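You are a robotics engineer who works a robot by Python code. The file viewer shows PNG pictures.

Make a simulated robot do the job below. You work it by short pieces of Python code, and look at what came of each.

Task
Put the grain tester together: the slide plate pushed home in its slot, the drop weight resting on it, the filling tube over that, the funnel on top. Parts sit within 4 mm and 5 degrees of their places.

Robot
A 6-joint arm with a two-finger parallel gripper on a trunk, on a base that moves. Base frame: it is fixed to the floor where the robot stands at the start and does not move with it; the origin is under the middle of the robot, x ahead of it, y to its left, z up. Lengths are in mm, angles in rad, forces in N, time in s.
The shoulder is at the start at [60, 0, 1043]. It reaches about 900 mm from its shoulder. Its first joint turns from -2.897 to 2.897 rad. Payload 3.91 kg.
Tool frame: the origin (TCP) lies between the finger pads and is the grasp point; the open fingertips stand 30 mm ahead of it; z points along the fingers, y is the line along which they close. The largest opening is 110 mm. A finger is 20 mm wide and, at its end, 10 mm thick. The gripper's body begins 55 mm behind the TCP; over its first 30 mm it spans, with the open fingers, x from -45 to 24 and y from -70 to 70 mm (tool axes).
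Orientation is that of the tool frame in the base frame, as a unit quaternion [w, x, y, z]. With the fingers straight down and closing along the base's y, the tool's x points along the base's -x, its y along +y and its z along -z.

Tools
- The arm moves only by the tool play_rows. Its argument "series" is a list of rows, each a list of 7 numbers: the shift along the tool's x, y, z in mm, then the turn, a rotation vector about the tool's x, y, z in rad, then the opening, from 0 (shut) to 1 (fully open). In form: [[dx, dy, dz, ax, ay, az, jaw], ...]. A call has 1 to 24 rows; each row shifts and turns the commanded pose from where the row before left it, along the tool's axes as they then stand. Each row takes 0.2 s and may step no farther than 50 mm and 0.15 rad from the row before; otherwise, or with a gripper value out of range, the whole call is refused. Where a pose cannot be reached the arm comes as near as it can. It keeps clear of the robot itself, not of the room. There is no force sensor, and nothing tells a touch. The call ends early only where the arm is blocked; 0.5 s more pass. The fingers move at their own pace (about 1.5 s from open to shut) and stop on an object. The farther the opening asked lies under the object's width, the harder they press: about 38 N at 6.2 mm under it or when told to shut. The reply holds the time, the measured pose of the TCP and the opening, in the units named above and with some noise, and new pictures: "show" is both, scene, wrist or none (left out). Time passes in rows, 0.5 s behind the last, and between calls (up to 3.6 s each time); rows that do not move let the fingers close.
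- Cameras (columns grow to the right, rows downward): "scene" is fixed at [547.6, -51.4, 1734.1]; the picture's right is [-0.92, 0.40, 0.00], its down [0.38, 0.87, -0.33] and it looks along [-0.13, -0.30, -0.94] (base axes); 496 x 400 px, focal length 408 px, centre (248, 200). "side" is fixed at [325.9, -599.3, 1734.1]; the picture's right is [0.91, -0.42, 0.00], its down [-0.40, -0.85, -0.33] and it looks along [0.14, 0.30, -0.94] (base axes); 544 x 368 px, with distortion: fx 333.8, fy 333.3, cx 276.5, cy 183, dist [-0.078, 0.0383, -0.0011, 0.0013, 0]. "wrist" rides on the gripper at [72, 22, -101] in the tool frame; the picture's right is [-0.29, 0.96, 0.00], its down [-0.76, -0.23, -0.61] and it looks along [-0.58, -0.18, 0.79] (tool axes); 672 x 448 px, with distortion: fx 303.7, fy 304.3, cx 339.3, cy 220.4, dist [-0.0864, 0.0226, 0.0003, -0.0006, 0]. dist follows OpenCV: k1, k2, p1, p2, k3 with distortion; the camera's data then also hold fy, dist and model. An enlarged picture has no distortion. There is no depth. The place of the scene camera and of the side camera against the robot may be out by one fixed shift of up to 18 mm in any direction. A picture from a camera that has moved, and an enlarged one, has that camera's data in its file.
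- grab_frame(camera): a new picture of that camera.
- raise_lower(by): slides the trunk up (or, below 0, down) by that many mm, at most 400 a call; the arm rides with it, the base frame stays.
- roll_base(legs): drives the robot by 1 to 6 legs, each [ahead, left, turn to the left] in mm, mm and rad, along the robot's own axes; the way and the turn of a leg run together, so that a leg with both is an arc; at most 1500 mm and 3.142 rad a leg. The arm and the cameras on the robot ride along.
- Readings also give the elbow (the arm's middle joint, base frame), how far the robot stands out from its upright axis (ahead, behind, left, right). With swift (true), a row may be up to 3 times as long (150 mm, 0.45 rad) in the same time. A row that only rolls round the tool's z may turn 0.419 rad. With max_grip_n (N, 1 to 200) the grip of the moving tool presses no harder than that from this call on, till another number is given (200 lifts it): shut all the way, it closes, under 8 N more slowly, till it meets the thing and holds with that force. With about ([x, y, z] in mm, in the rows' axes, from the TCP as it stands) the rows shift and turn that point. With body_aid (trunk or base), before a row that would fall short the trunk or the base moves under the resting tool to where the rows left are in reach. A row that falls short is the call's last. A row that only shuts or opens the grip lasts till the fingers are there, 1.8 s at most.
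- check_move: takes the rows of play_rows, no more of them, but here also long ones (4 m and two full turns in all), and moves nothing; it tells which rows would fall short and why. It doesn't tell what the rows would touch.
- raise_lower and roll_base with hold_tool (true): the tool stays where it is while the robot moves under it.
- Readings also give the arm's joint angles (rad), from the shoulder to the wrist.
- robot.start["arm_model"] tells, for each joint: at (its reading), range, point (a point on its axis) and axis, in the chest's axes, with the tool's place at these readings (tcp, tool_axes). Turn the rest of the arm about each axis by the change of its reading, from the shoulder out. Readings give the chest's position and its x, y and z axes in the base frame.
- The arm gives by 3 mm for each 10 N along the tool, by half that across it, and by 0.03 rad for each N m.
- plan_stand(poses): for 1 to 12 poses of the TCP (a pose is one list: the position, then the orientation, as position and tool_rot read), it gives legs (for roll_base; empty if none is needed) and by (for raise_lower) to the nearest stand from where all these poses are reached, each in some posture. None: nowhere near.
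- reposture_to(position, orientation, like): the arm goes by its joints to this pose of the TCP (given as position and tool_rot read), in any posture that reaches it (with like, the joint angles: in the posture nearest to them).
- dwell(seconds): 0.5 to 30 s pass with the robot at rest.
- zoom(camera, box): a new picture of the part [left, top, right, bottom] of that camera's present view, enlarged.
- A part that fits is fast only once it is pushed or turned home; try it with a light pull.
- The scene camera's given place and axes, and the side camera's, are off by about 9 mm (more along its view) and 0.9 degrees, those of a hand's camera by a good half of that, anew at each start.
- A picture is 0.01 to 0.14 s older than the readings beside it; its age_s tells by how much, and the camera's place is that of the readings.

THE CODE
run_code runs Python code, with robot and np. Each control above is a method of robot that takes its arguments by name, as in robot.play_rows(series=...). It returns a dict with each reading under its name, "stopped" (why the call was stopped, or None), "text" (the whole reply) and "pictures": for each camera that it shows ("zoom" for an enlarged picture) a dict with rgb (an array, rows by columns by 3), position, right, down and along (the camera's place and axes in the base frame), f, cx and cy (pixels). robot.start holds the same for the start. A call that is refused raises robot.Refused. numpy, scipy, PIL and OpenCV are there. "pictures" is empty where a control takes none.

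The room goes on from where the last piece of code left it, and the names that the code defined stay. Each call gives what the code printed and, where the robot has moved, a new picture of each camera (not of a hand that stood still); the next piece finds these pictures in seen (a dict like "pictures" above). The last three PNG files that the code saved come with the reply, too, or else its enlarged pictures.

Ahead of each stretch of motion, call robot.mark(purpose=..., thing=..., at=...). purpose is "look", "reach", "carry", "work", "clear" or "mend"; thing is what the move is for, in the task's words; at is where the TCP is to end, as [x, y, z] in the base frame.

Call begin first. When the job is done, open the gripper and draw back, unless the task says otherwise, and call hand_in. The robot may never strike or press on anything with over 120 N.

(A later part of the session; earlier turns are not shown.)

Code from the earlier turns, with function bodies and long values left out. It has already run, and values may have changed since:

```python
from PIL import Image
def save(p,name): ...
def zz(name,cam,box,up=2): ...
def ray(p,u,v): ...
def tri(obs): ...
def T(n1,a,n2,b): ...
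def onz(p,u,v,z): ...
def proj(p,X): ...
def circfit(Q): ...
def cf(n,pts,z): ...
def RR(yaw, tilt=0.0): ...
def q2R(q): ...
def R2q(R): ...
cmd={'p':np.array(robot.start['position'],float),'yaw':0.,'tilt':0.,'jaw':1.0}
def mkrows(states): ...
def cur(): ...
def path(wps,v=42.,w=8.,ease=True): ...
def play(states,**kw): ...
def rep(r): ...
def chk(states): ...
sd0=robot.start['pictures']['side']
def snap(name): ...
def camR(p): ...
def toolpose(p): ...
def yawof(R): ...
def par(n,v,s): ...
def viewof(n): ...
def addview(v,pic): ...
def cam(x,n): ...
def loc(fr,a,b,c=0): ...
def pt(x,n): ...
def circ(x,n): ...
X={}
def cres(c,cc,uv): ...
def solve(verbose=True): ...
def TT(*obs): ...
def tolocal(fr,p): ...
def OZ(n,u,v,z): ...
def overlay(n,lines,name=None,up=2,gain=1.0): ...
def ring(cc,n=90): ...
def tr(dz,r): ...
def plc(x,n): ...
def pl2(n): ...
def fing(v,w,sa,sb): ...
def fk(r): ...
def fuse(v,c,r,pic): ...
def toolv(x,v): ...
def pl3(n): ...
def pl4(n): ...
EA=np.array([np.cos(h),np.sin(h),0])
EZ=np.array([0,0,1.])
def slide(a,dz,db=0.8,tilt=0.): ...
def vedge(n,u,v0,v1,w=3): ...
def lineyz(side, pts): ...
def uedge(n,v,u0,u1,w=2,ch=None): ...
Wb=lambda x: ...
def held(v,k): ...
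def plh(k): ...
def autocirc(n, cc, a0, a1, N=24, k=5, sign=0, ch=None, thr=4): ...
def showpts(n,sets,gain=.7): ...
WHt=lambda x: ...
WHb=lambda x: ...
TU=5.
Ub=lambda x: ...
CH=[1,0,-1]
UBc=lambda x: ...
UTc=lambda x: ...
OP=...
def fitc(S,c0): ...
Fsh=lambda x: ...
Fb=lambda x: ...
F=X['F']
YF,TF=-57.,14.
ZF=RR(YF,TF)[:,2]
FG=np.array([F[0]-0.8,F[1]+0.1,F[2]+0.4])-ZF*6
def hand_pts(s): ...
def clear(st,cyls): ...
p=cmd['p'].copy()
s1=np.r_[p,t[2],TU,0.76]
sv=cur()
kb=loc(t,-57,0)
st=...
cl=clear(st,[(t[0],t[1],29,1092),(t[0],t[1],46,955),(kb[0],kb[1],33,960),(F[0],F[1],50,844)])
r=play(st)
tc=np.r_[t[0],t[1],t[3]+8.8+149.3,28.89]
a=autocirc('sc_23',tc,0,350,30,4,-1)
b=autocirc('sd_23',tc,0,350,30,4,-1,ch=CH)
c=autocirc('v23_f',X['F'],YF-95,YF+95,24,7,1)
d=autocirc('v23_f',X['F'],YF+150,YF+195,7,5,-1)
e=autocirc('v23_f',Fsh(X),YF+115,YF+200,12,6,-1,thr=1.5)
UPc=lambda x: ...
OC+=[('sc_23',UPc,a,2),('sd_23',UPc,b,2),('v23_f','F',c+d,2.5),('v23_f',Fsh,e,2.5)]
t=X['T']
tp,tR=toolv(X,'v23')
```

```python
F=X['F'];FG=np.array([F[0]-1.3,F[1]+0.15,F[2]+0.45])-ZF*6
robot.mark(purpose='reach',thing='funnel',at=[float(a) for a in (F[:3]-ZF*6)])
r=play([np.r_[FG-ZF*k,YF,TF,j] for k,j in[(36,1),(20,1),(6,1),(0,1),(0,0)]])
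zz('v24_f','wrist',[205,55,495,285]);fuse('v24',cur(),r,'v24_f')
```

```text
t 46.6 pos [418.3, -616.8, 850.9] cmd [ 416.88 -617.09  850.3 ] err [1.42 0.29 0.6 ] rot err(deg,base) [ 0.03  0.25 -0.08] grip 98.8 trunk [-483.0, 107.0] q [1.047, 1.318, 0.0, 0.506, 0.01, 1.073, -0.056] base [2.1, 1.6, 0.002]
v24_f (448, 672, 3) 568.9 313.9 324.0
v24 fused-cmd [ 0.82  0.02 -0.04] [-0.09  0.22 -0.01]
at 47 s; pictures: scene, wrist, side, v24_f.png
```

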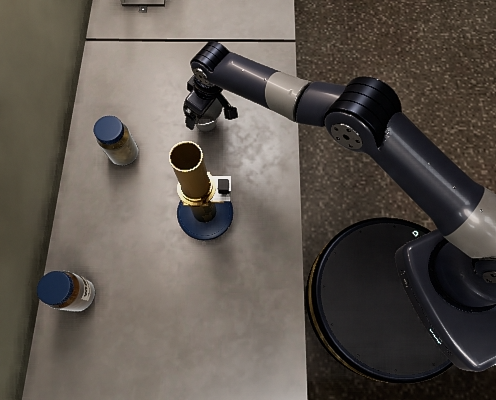

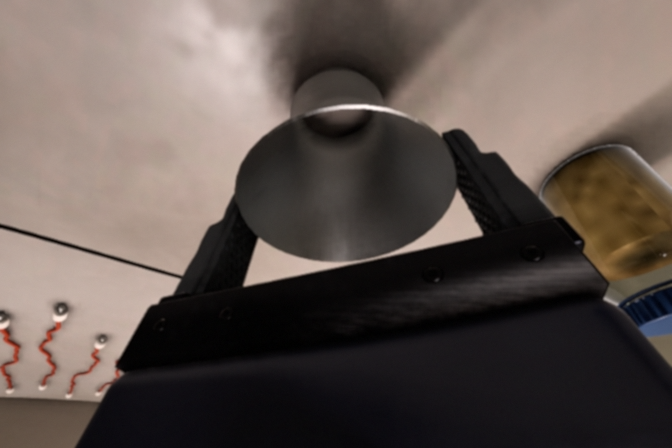

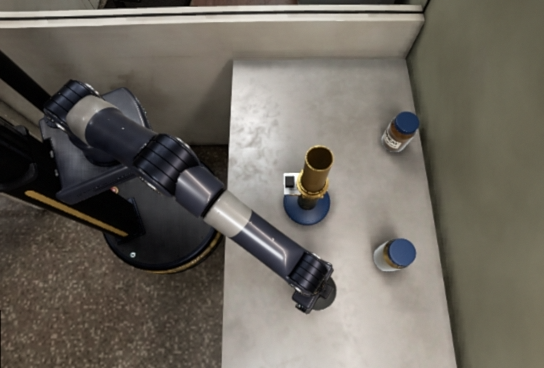

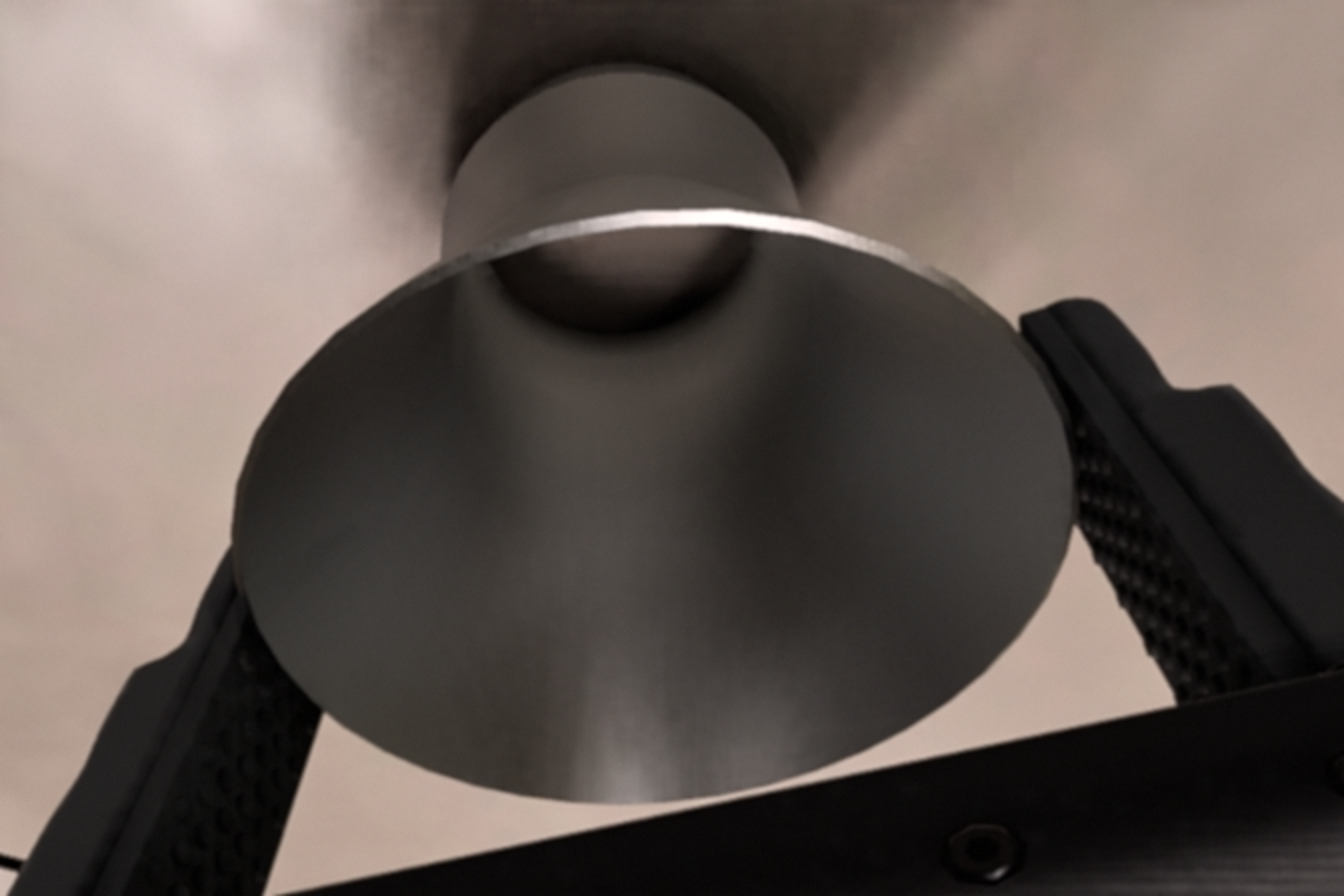

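```python
tp,tR=toolv(X,'v24');offF=tp-np.r_[F[:2],X['TZ'][0]];print(offF)
UP=X['UP'];tg=UP+[0,0,8]+offF-np.array([1.3,-0.1,-0.2])
st=path([[419,-611,900,YF,TF,0],[445,-545,1120,YF,TF,0],[485,-452,1208,YF,TF,0],[*tg,YF,TF,0]],v=38)
for s in st:
    q=s[:3]-offF-UP;print(np.hypot(*q[:2]).round(),q[2].round(),end=' | ')
c=robot.check_move(series=mkrows(st));print(c['text'])
assert 'every row is in reach' in c['text']
robot.mark(purpose='carry',thing='funnel',at=[float(a) for a in (UP+offF-[0,0,11.6])])
r=play(st)
zz('v25_f','wrist',[205,55,495,285]);fuse('v25',cur(),r,'v25_f')
zz('v25_t','wrist',[265,20,415,130])
zz('sc_25','scene',[145,115,228,182]);zz('sd_25','side',[275,120,366,181])
```

```text
[-1.27  1.39 90.71]
254.0 -315.0 | 249.0 -280.0 | 242.0 -245.0 | 234.0 -210.0 | 224.0 -175.0 | 213.0 -141.0 | 201.0 -108.0 | 185.0 -76.0 | 167.0 -45.0 | 145.0 -17.0 | 119.0 8.0 | 87.0 24.0 | 52.0 23.0 | 17.0 15.0 | 1.0 8.0 | every row is in reach
t 50.1 pos [515.8, -379.2, 1190.5] cmd [ 513.22 -380.8  1191.29] err [ 2.58  1.6  -0.79] rot err(deg,base) [-0.07  0.3  -0.09] grip 98.8 trunk [-483.0, 107.0] q [0.668, 0.7, 0.0, 0.634, -0.082, 1.58, 0.318] base [2.1, 1.6, 0.002]
v25_f (448, 672, 3) 568.9 313.9 324.0
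v25 fused-cmd [ 1.49  0.53 -0.54] [-0.07  0.32 -0.1 ]
v25_t (448, 672, 3) 1156.4 332.5 794.1
sc_25 (400, 496, 3) 2435.0 615.2 507.5
sd_25 (371, 544, 3) 1982.5 9.0 380.0
at 50 s; pictures: scene, wrist, side, v25_t.png, sc_25.png, sd_25.png
```

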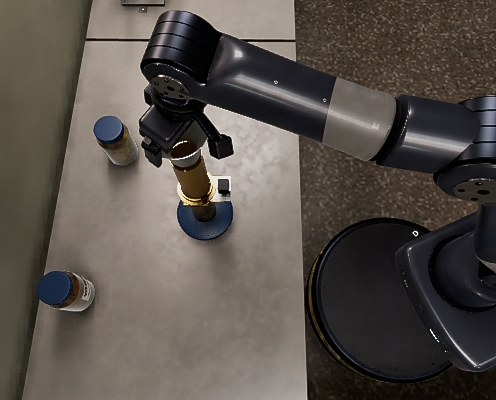

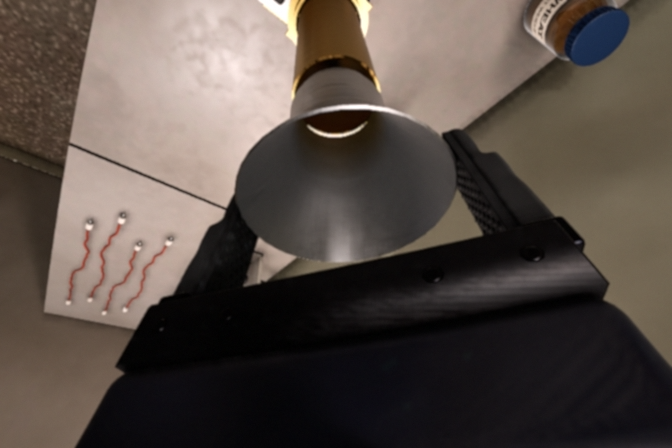

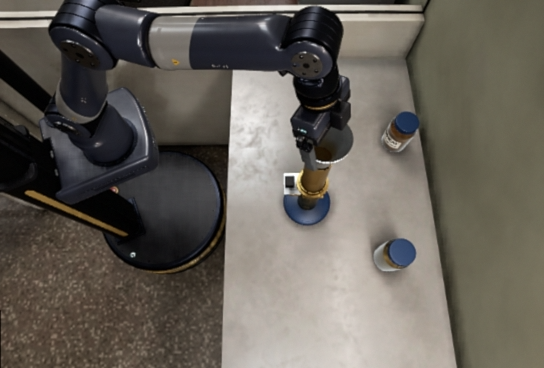

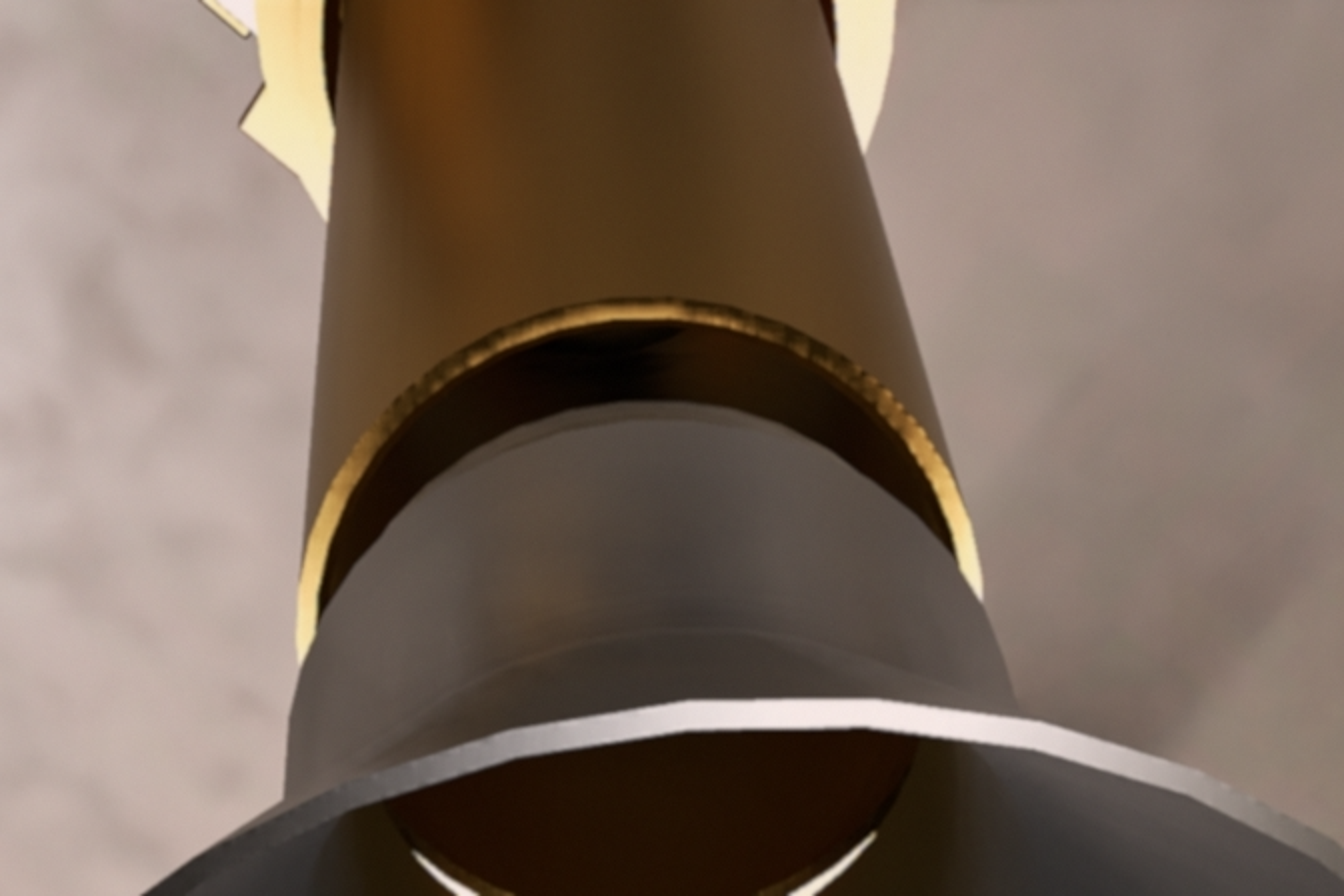

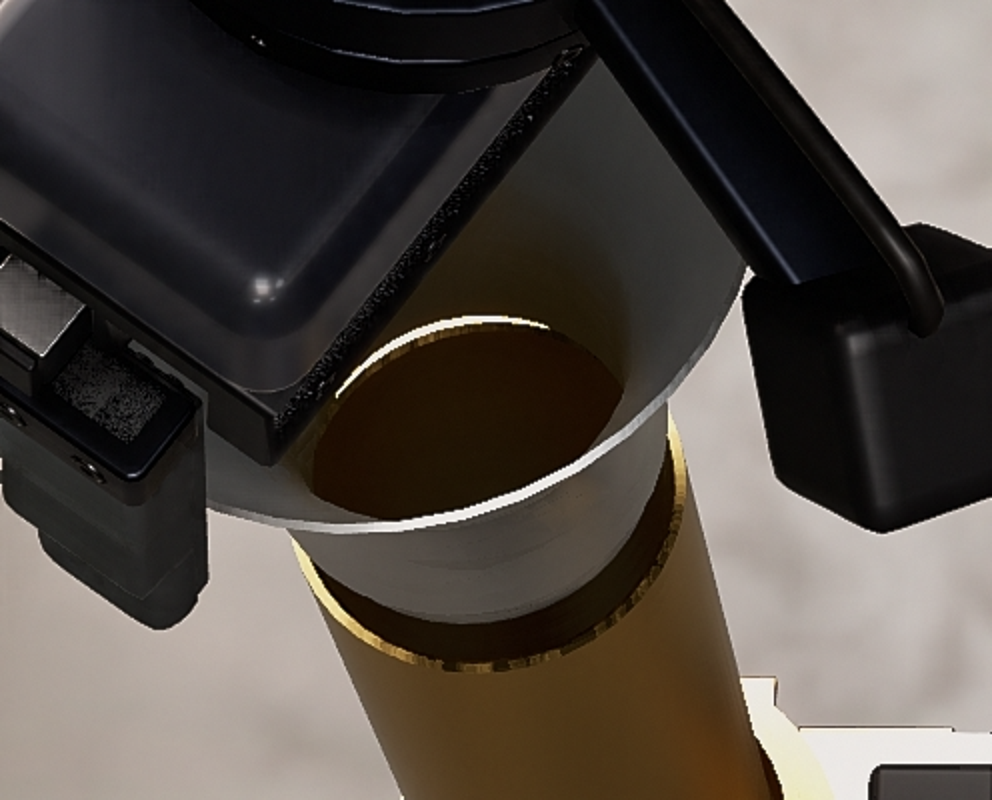

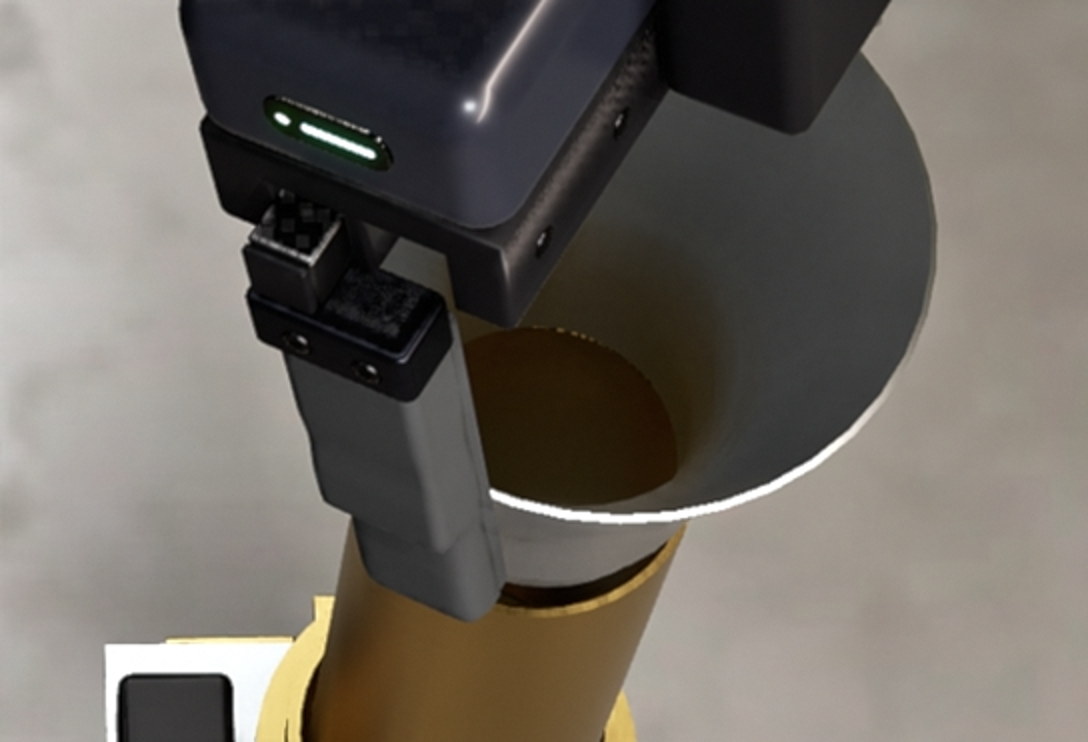

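```python
UP=X['UP'];sh=np.r_[UP[:2],UP[2]+8+11.6,28.92]
a=[(330,602),(400,511),(470,458),(560,427),(640,419),(720,423),(820,447),(900,505),(960,566)]
a=autocirc('v25_t',sh,YF+100,YF+135,7,9,-1,thr=1.5)+autocirc('v25_t',sh,YF+205,YF+235,7,9,-1,thr=1.5)+[(560,427),(640,419),(720,423)]
b=autocirc('sc_25',sh,15,50,7,6,-1,thr=2)+autocirc('sc_25',sh,110,140,6,6,-1,thr=2)+[(460,616)]
c=autocirc('sd_25',sh,-135,-75,10,6,-1,thr=2)
u1=autocirc('v25_t',UPc(X),YF+90,YF+125,7,4,-1,thr=3)+autocirc('v25_t',UPc(X),YF+205,YF+245,7,4,-1,thr=3)+[(640,297),(560,308),(740,309)]
rim=np.r_[UP[:2],UP[2]+8+84.5,49.86]
d=autocirc('v25_f',rim,YF-70,YF+70,16,9,1)+autocirc('v25_f',rim,YF+150,YF+195,7,8,-1)
showpts('v25_t',[a,u1]);showpts('sc_25',[b]);showpts('sd_25',[c])
par('FH',sh[:3],10);par('FR',rim[:2],10)
FHc=lambda x:np.r_[x['FH'],x['FS'][0]];FRc=lambda x:np.r_[x['FR'],x['FH'][2]+x['F'][2]-x['TZ'][0]-x['FS'][1],x['F'][3]]
OC+=[('v25_t',FHc,a,3),('sc_25',FHc,b,2),('sd_25',FHc,c,2),('v25_t',UPc,u1,3),('v25_f',FRc,d,2.5)]
OP+=[('v25_t','c1',(241,127),3)]
solve(False);t=X['T'];UP=X['UP']
print('shoulder-tube',X['FH']-UP,'rim-tube',FRc(X)[:3]-UP,'tube',tolocal(t,UP))
tp,tR=toolv(X,'v25');print('tcp-cmd',tp-cmd['p'])
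print([cres(cam(X,n),FHc(X),u).round(1) for n,u in(('v25_t',a),('sc_25',b),('sd_25',c))],cres(cam(X,'v25_t'),UPc(X),u1).round(1))
```

```text
cost 131.13314152191765 1140
shoulder-tube [ 0.05 -0.76 18.52] rim-tube [ 0.21 -0.55 91.42] tube [ -0.03   0.2  158.92]
tcp-cmd [ 1.48  0.38 -0.9 ]
[array([-6.8,  1.8,  1.6,  1.1, -2. , -0.1,  1.9,  1.8,  1.2, -3.5, -4.2,  0.1,  0.5]), array([-4.5,  1.6,  1.9,  1.7,  0.6, -1.6, -4.9, -3.4, -1.4,  1.6,  2.7,  2.8,  1.3]), array([-3.7, -2.2, -0.2,  0.6,  0.4,  1.6])] [ 0.4  0.2  0.4  0.7 -0.1  1.2 -0.6 -0.4 -0.2 -0.4  0.8  0.1  0.4  0.5  0.7]
at 50 s; pictures: v25_t_p.png, sc_25_p.png, sd_25_p.png
```

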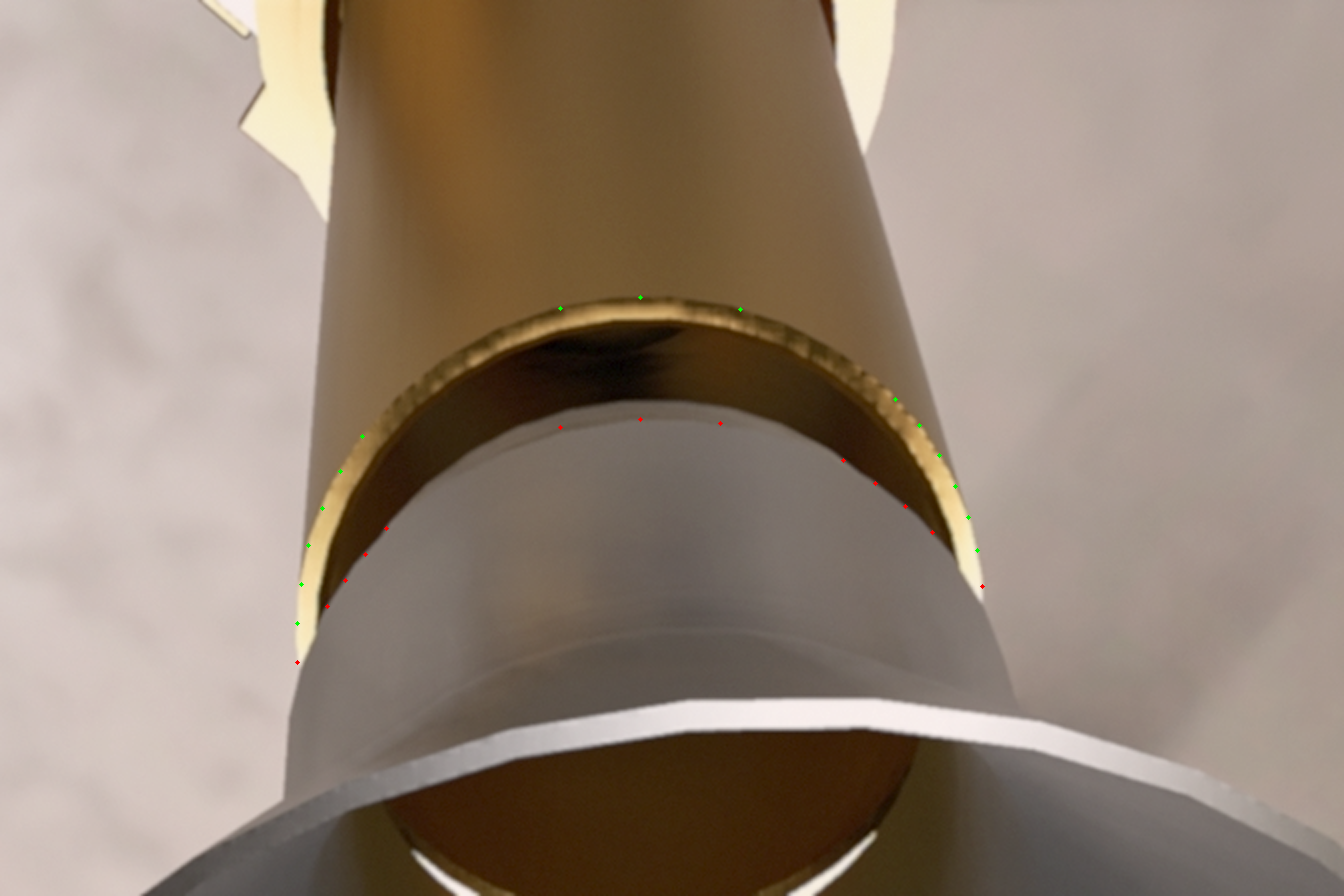

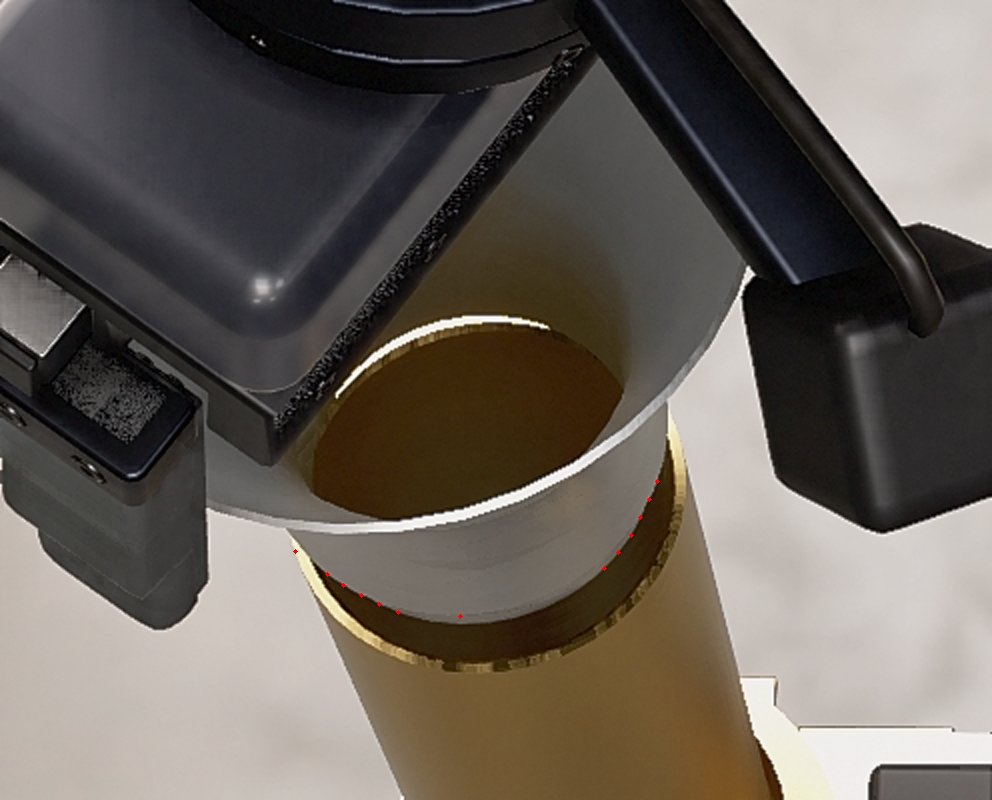

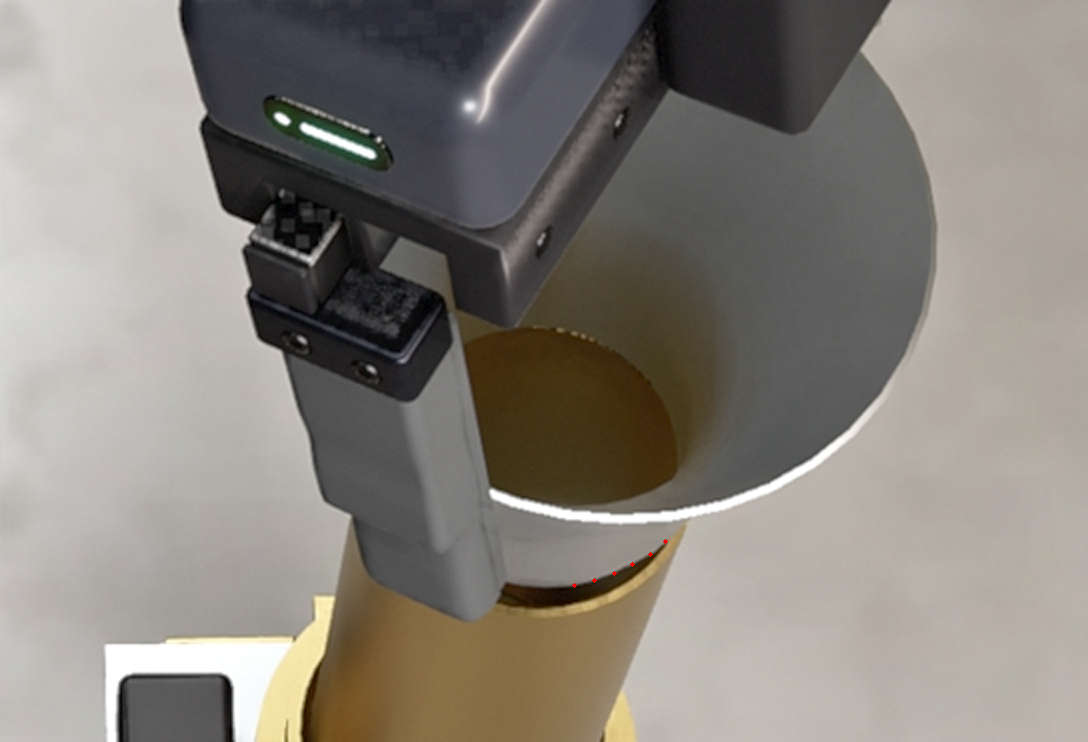

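```python
S=[]
for n,u in(('v25_t',a),('sc_25',b),('sd_25',c)):
    e=cres(cam(X,n),FHc(X),u);S.append((n,[q for q,k in zip(u,e) if abs(k)<3.3]))
q,e=fitc(S,FHc(X));print(q-UP,e)
dlt=(q-UP+X['FH']-UP)/2;print(dlt)
assert np.hypot(*dlt[:2])<1.5
p=cmd['p']-np.r_[dlt[:2],0]*0.9
r=play([np.r_[p[:2],p[2]-k,YF,TF,0] for k in(2,5,8,12,16,19)])
zz('v26_f','wrist',[205,55,495,285]);fuse('v26',cur(),r,'v26_f')
zz('v26_t','wrist',[265,20,415,130])
zz('sc_26','scene',[145,115,228,182]);zz('sd_26','side',[275,120,366,181])
```

```text
[ 0.05 -0.78 18.69] 1.44
[ 0.05 -0.77 18.6 ]
t 51.5 pos [515.9, -380.9, 1171.9] cmd [ 513.18 -380.11 1172.29] err [ 2.72 -0.79 -0.39] rot err(deg,base) [ 0.09  0.35 -0.09] grip 98.8 trunk [-483.0, 107.0] q [0.668, 0.693, 0.0, 0.7, -0.082, 1.52, 0.321] base [2.1, 1.6, 0.002]
v26_f (448, 672, 3) 568.9 313.9 324.0
v26 fused-cmd [ 1.72 -0.6  -0.35] [-0.04  0.31 -0.05]
v26_t (448, 672, 3) 1156.4 332.5 794.1
sc_26 (400, 496, 3) 2435.0 615.2 507.5
sd_26 (371, 544, 3) 1982.5 9.0 380.0
at 52 s; pictures: scene, wrist, side, v26_t.png, sc_26.png, sd_26.png
```

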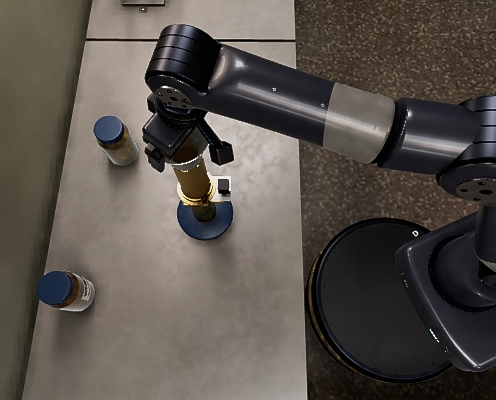

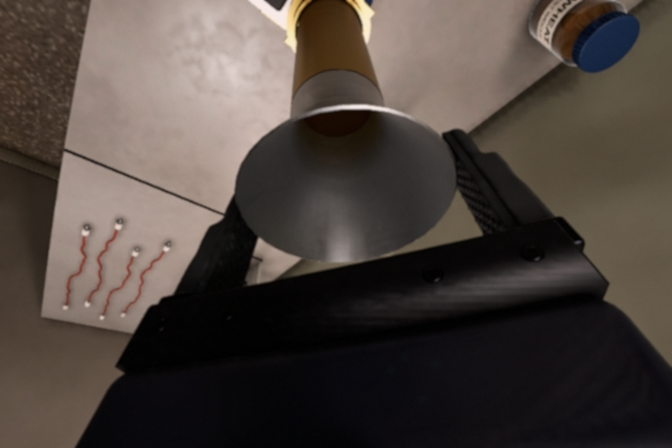

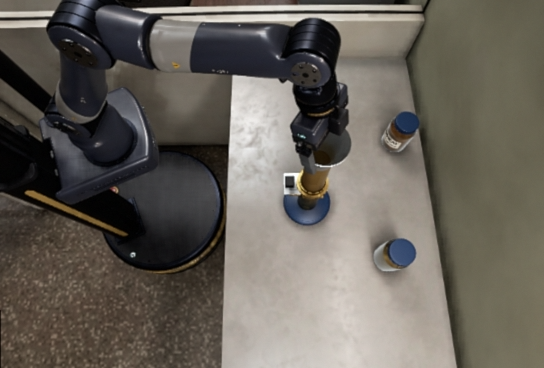

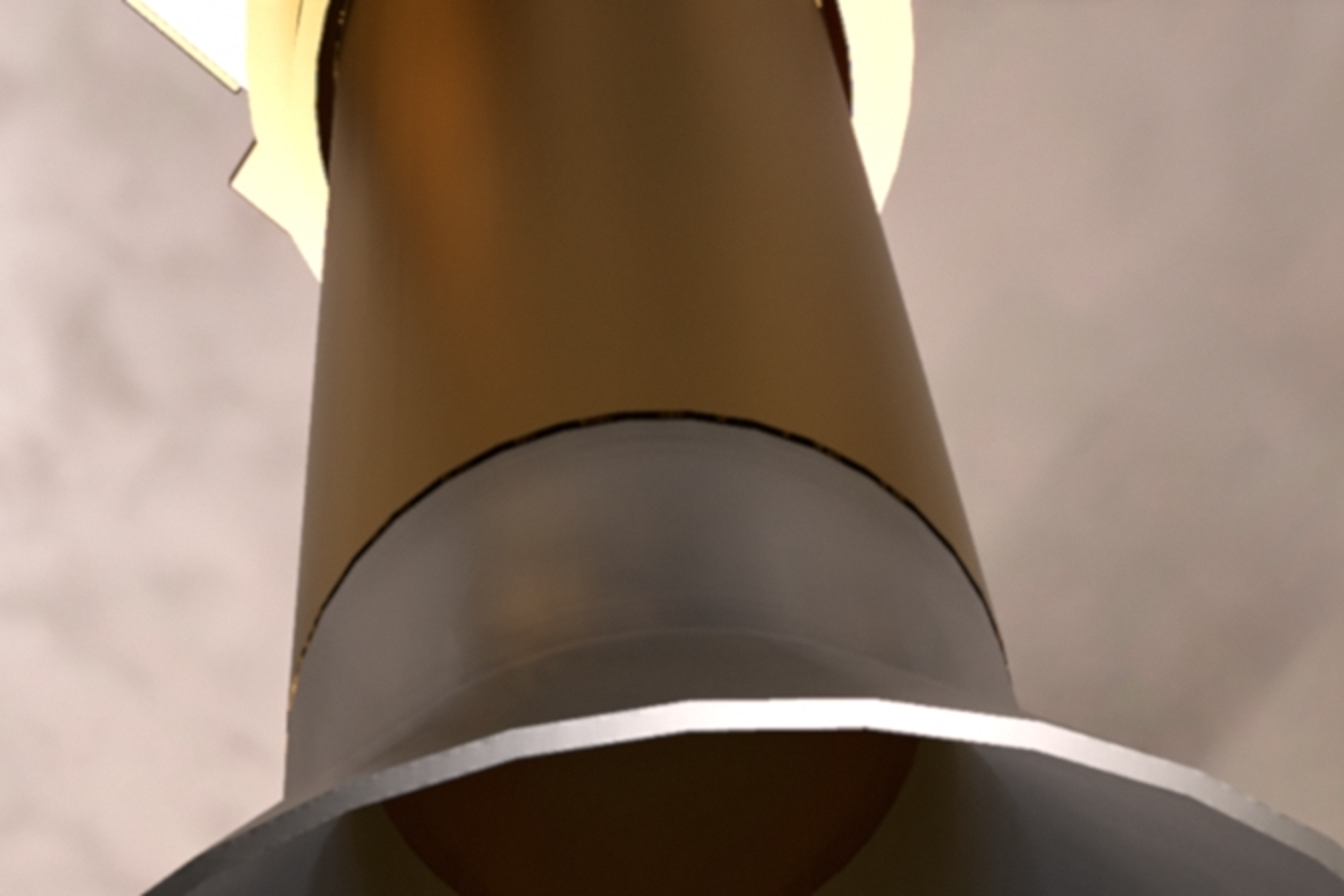

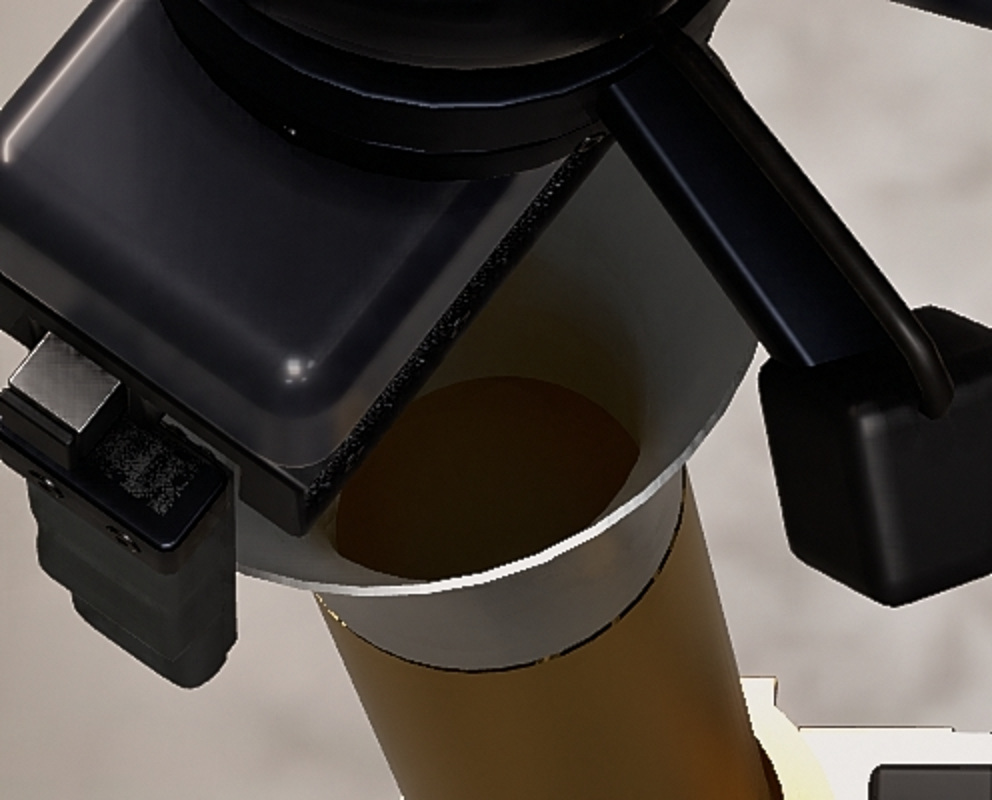

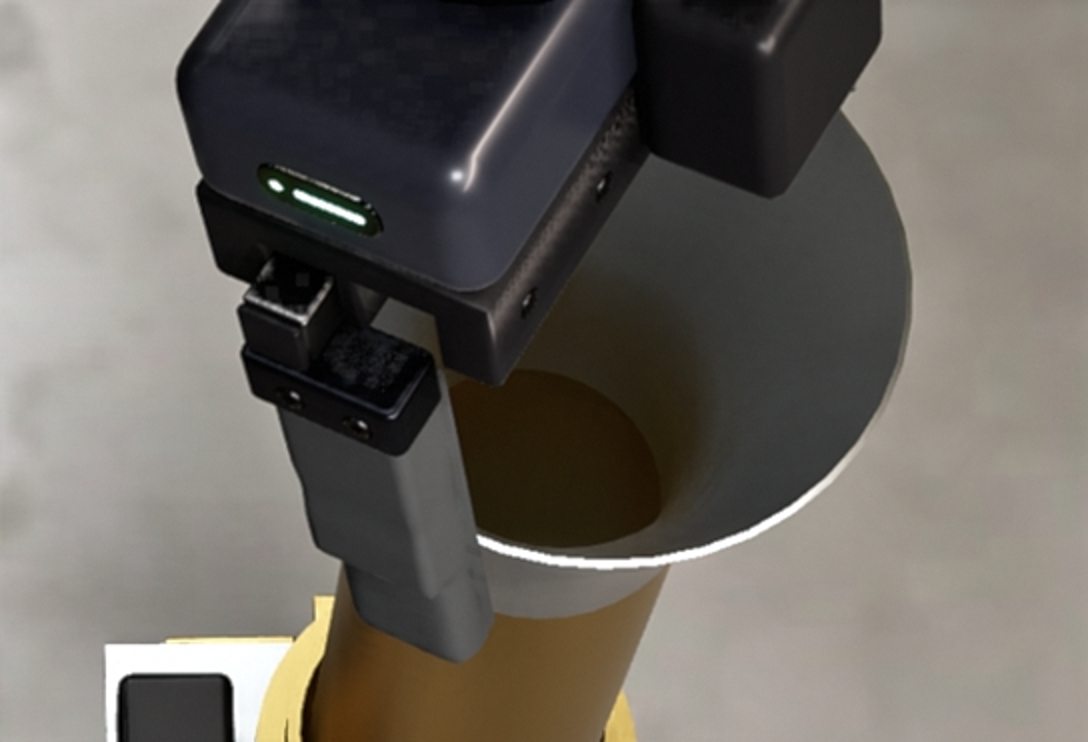

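```python
p=cmd['p'].copy();hb=np.array([np.cos(np.radians(YF)),np.sin(np.radians(YF)),0])
end=p-hb*150+EZ*62
s1=np.r_[p,YF,TF,1.0];cmd['jaw']=1.0
st=path([[*(p-ZF*38),YF,TF,1],[*(p-hb*70+EZ*58),YF,TF,1],[*end,YF,TF,1]],v=36)
print(clear(st,[(UP[0],UP[1],50,UP[2]+73)]));cmd['jaw']=0.
c=robot.check_move(series=mkrows([s1]+st));print(c['text'])
assert 'every row is in reach' in c['text']
robot.mark(purpose='clear',thing='funnel',at=[float(a) for a in end])
r=play([s1]+st)
zz('sc_27','scene',[135,100,255,245]);zz('sd_27','side',[265,110,375,230])
zz('v27_f','wrist',[220,100,480,285]);fuse('v27',cur(),r,'v27_f')
```

```text
[4, 4, 22, 38, 53, 74, 95]
every row is in reach
t 53.9 pos [432.4, -254.9, 1235.2] cmd [ 431.48 -254.31 1234.29] err [ 0.92 -0.59  0.91] rot err(deg,base) [-0.14 -0.04  0.04] grip 110.2 trunk [-483.0, 107.0] q [0.55, 0.272, 0.0, 1.115, -0.108, 1.532, 0.438] base [2.1, 1.6, 0.002]
sc_27 (400, 496, 3) 1125.1 394.2 275.9
sd_27 (371, 544, 3) 1022.4 137.5 225.7
v27_f (448, 672, 3) 716.2 308.8 292.5
v27 fused-cmd [0.54 0.05 0.38] [-0.17  0.04 -0.03]
at 54 s; pictures: scene, wrist, side, sc_27.png, sd_27.png, v27_f.png
```

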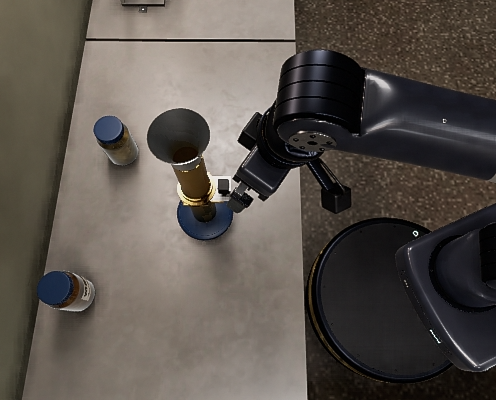

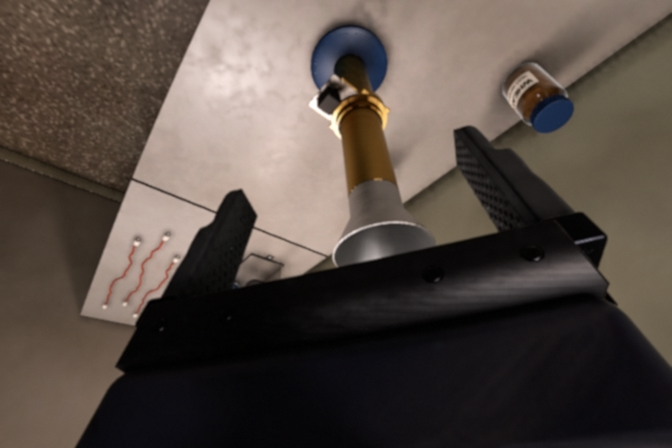

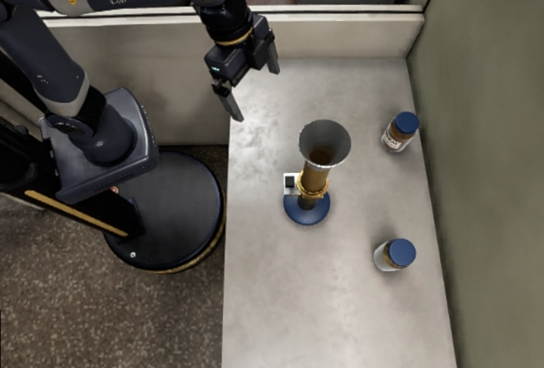

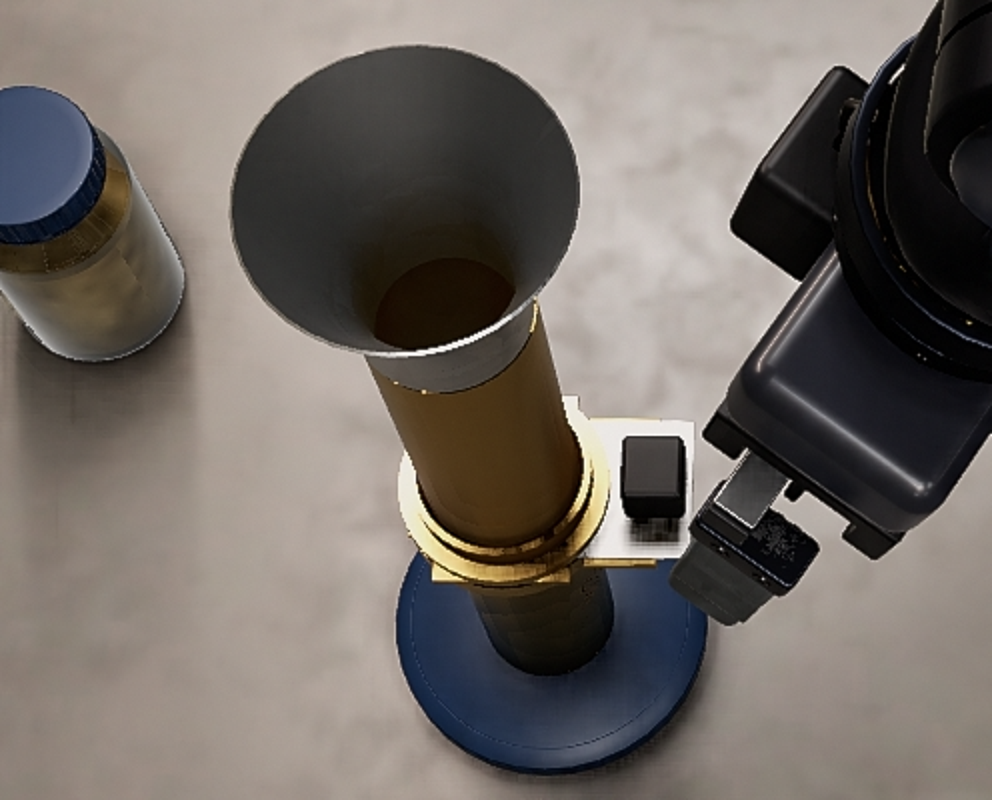

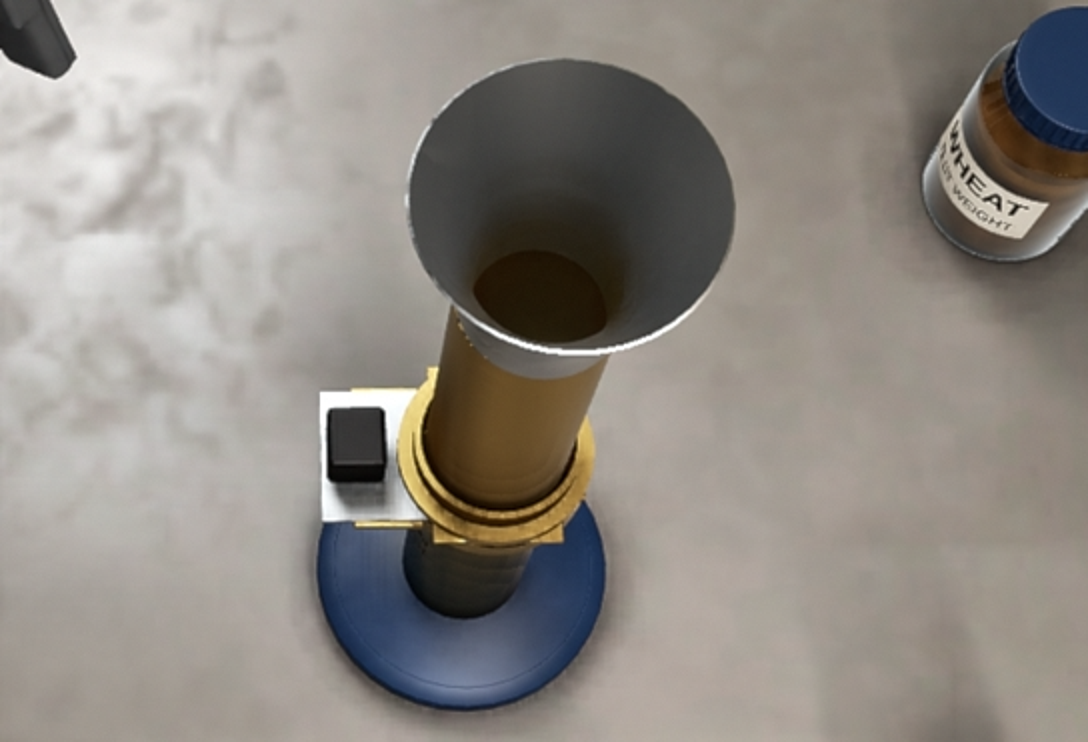

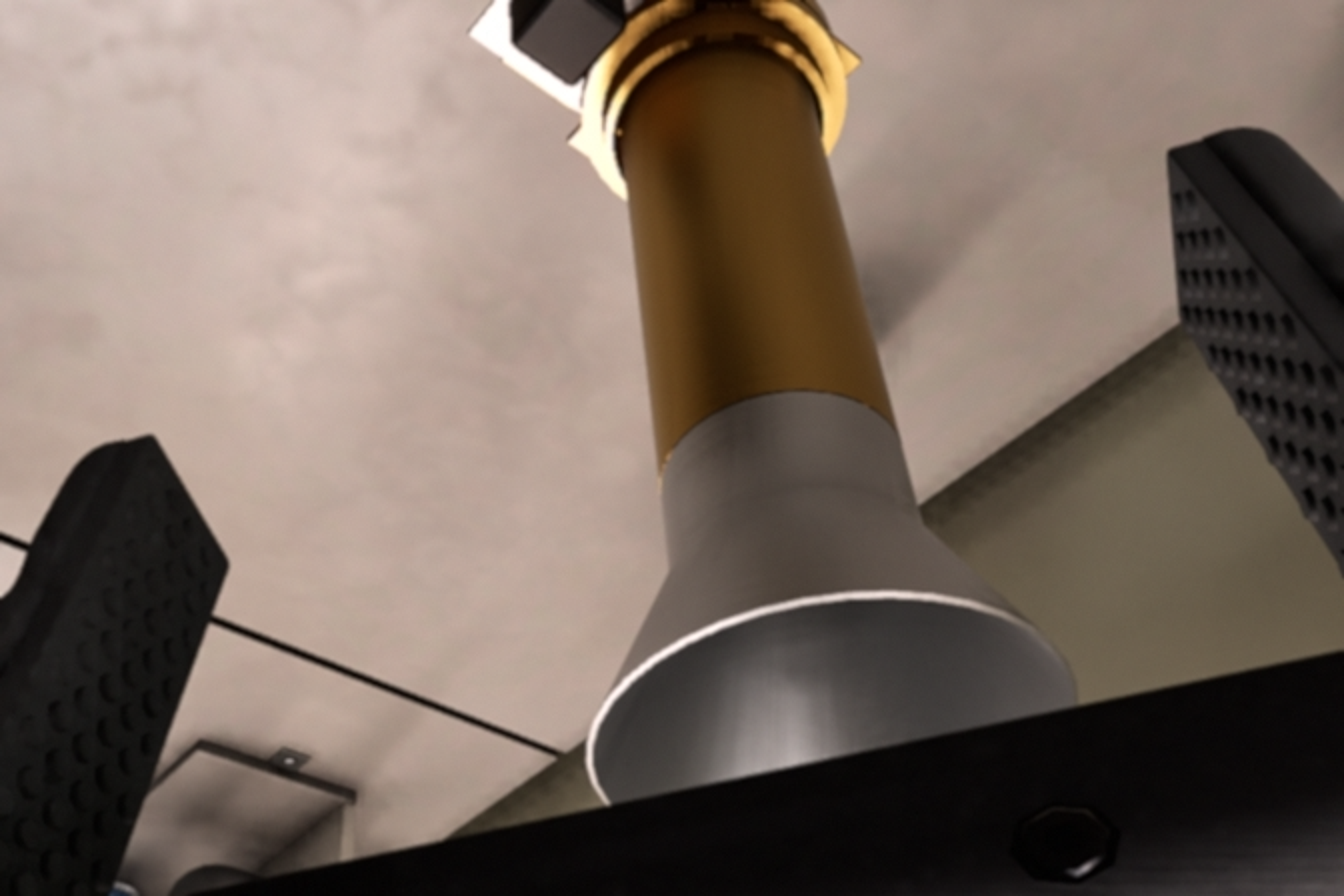

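```python
rim=np.r_[UP[:2],UP[2]+72.9,49.86]
S=[('sc_27',autocirc('sc_27',rim,170,350,20,4,1)+autocirc('sc_27',rim,55,105,6,3,-1)),('sd_27',autocirc('sd_27',rim,-30,100,16,4,1)+autocirc('sd_27',rim,-125,-85,6,3,-1)),('v27_f',autocirc('v27_f',rim,YF+160,YF+215,8,4,-1))]
q,e=fitc(S,rim);print('funnel rim',tolocal(t,q),e,'expected height',8.8+149.3+72.9)
for k,u in(('b1',(321,392)),('b2',(323,521))):print(k,tolocal(t,OZ('sd_27',*u,t[3]+1.6)),tolocal(t,plh(k)(X)))
a=robot.grab_frame(camera='side')['pictures']['side']['rgb'];b=sd0['rgb']
Image.fromarray(np.hstack([b[:,200:470],a[:,200:470],np.clip(np.abs(a.astype(int)-b)*3,0,255).astype(np.uint8)[:,200:470]])).save('diff.png')
```

```text
funnel rim [  0.62  -0.3  231.77] 1.02 expected height 231.00000000000003
b1 [-70.29  27.91   1.6 ] [-70.71  27.69   1.6 ]
b2 [-70.53 -28.02   1.6 ] [-70.75 -27.99   1.6 ]
at 54 s; pictures: diff.png
```

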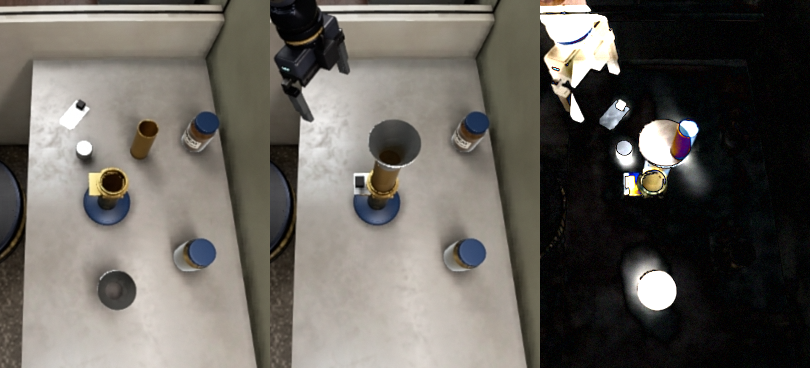

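Request:
hand_in()

```text
Handed in.
```

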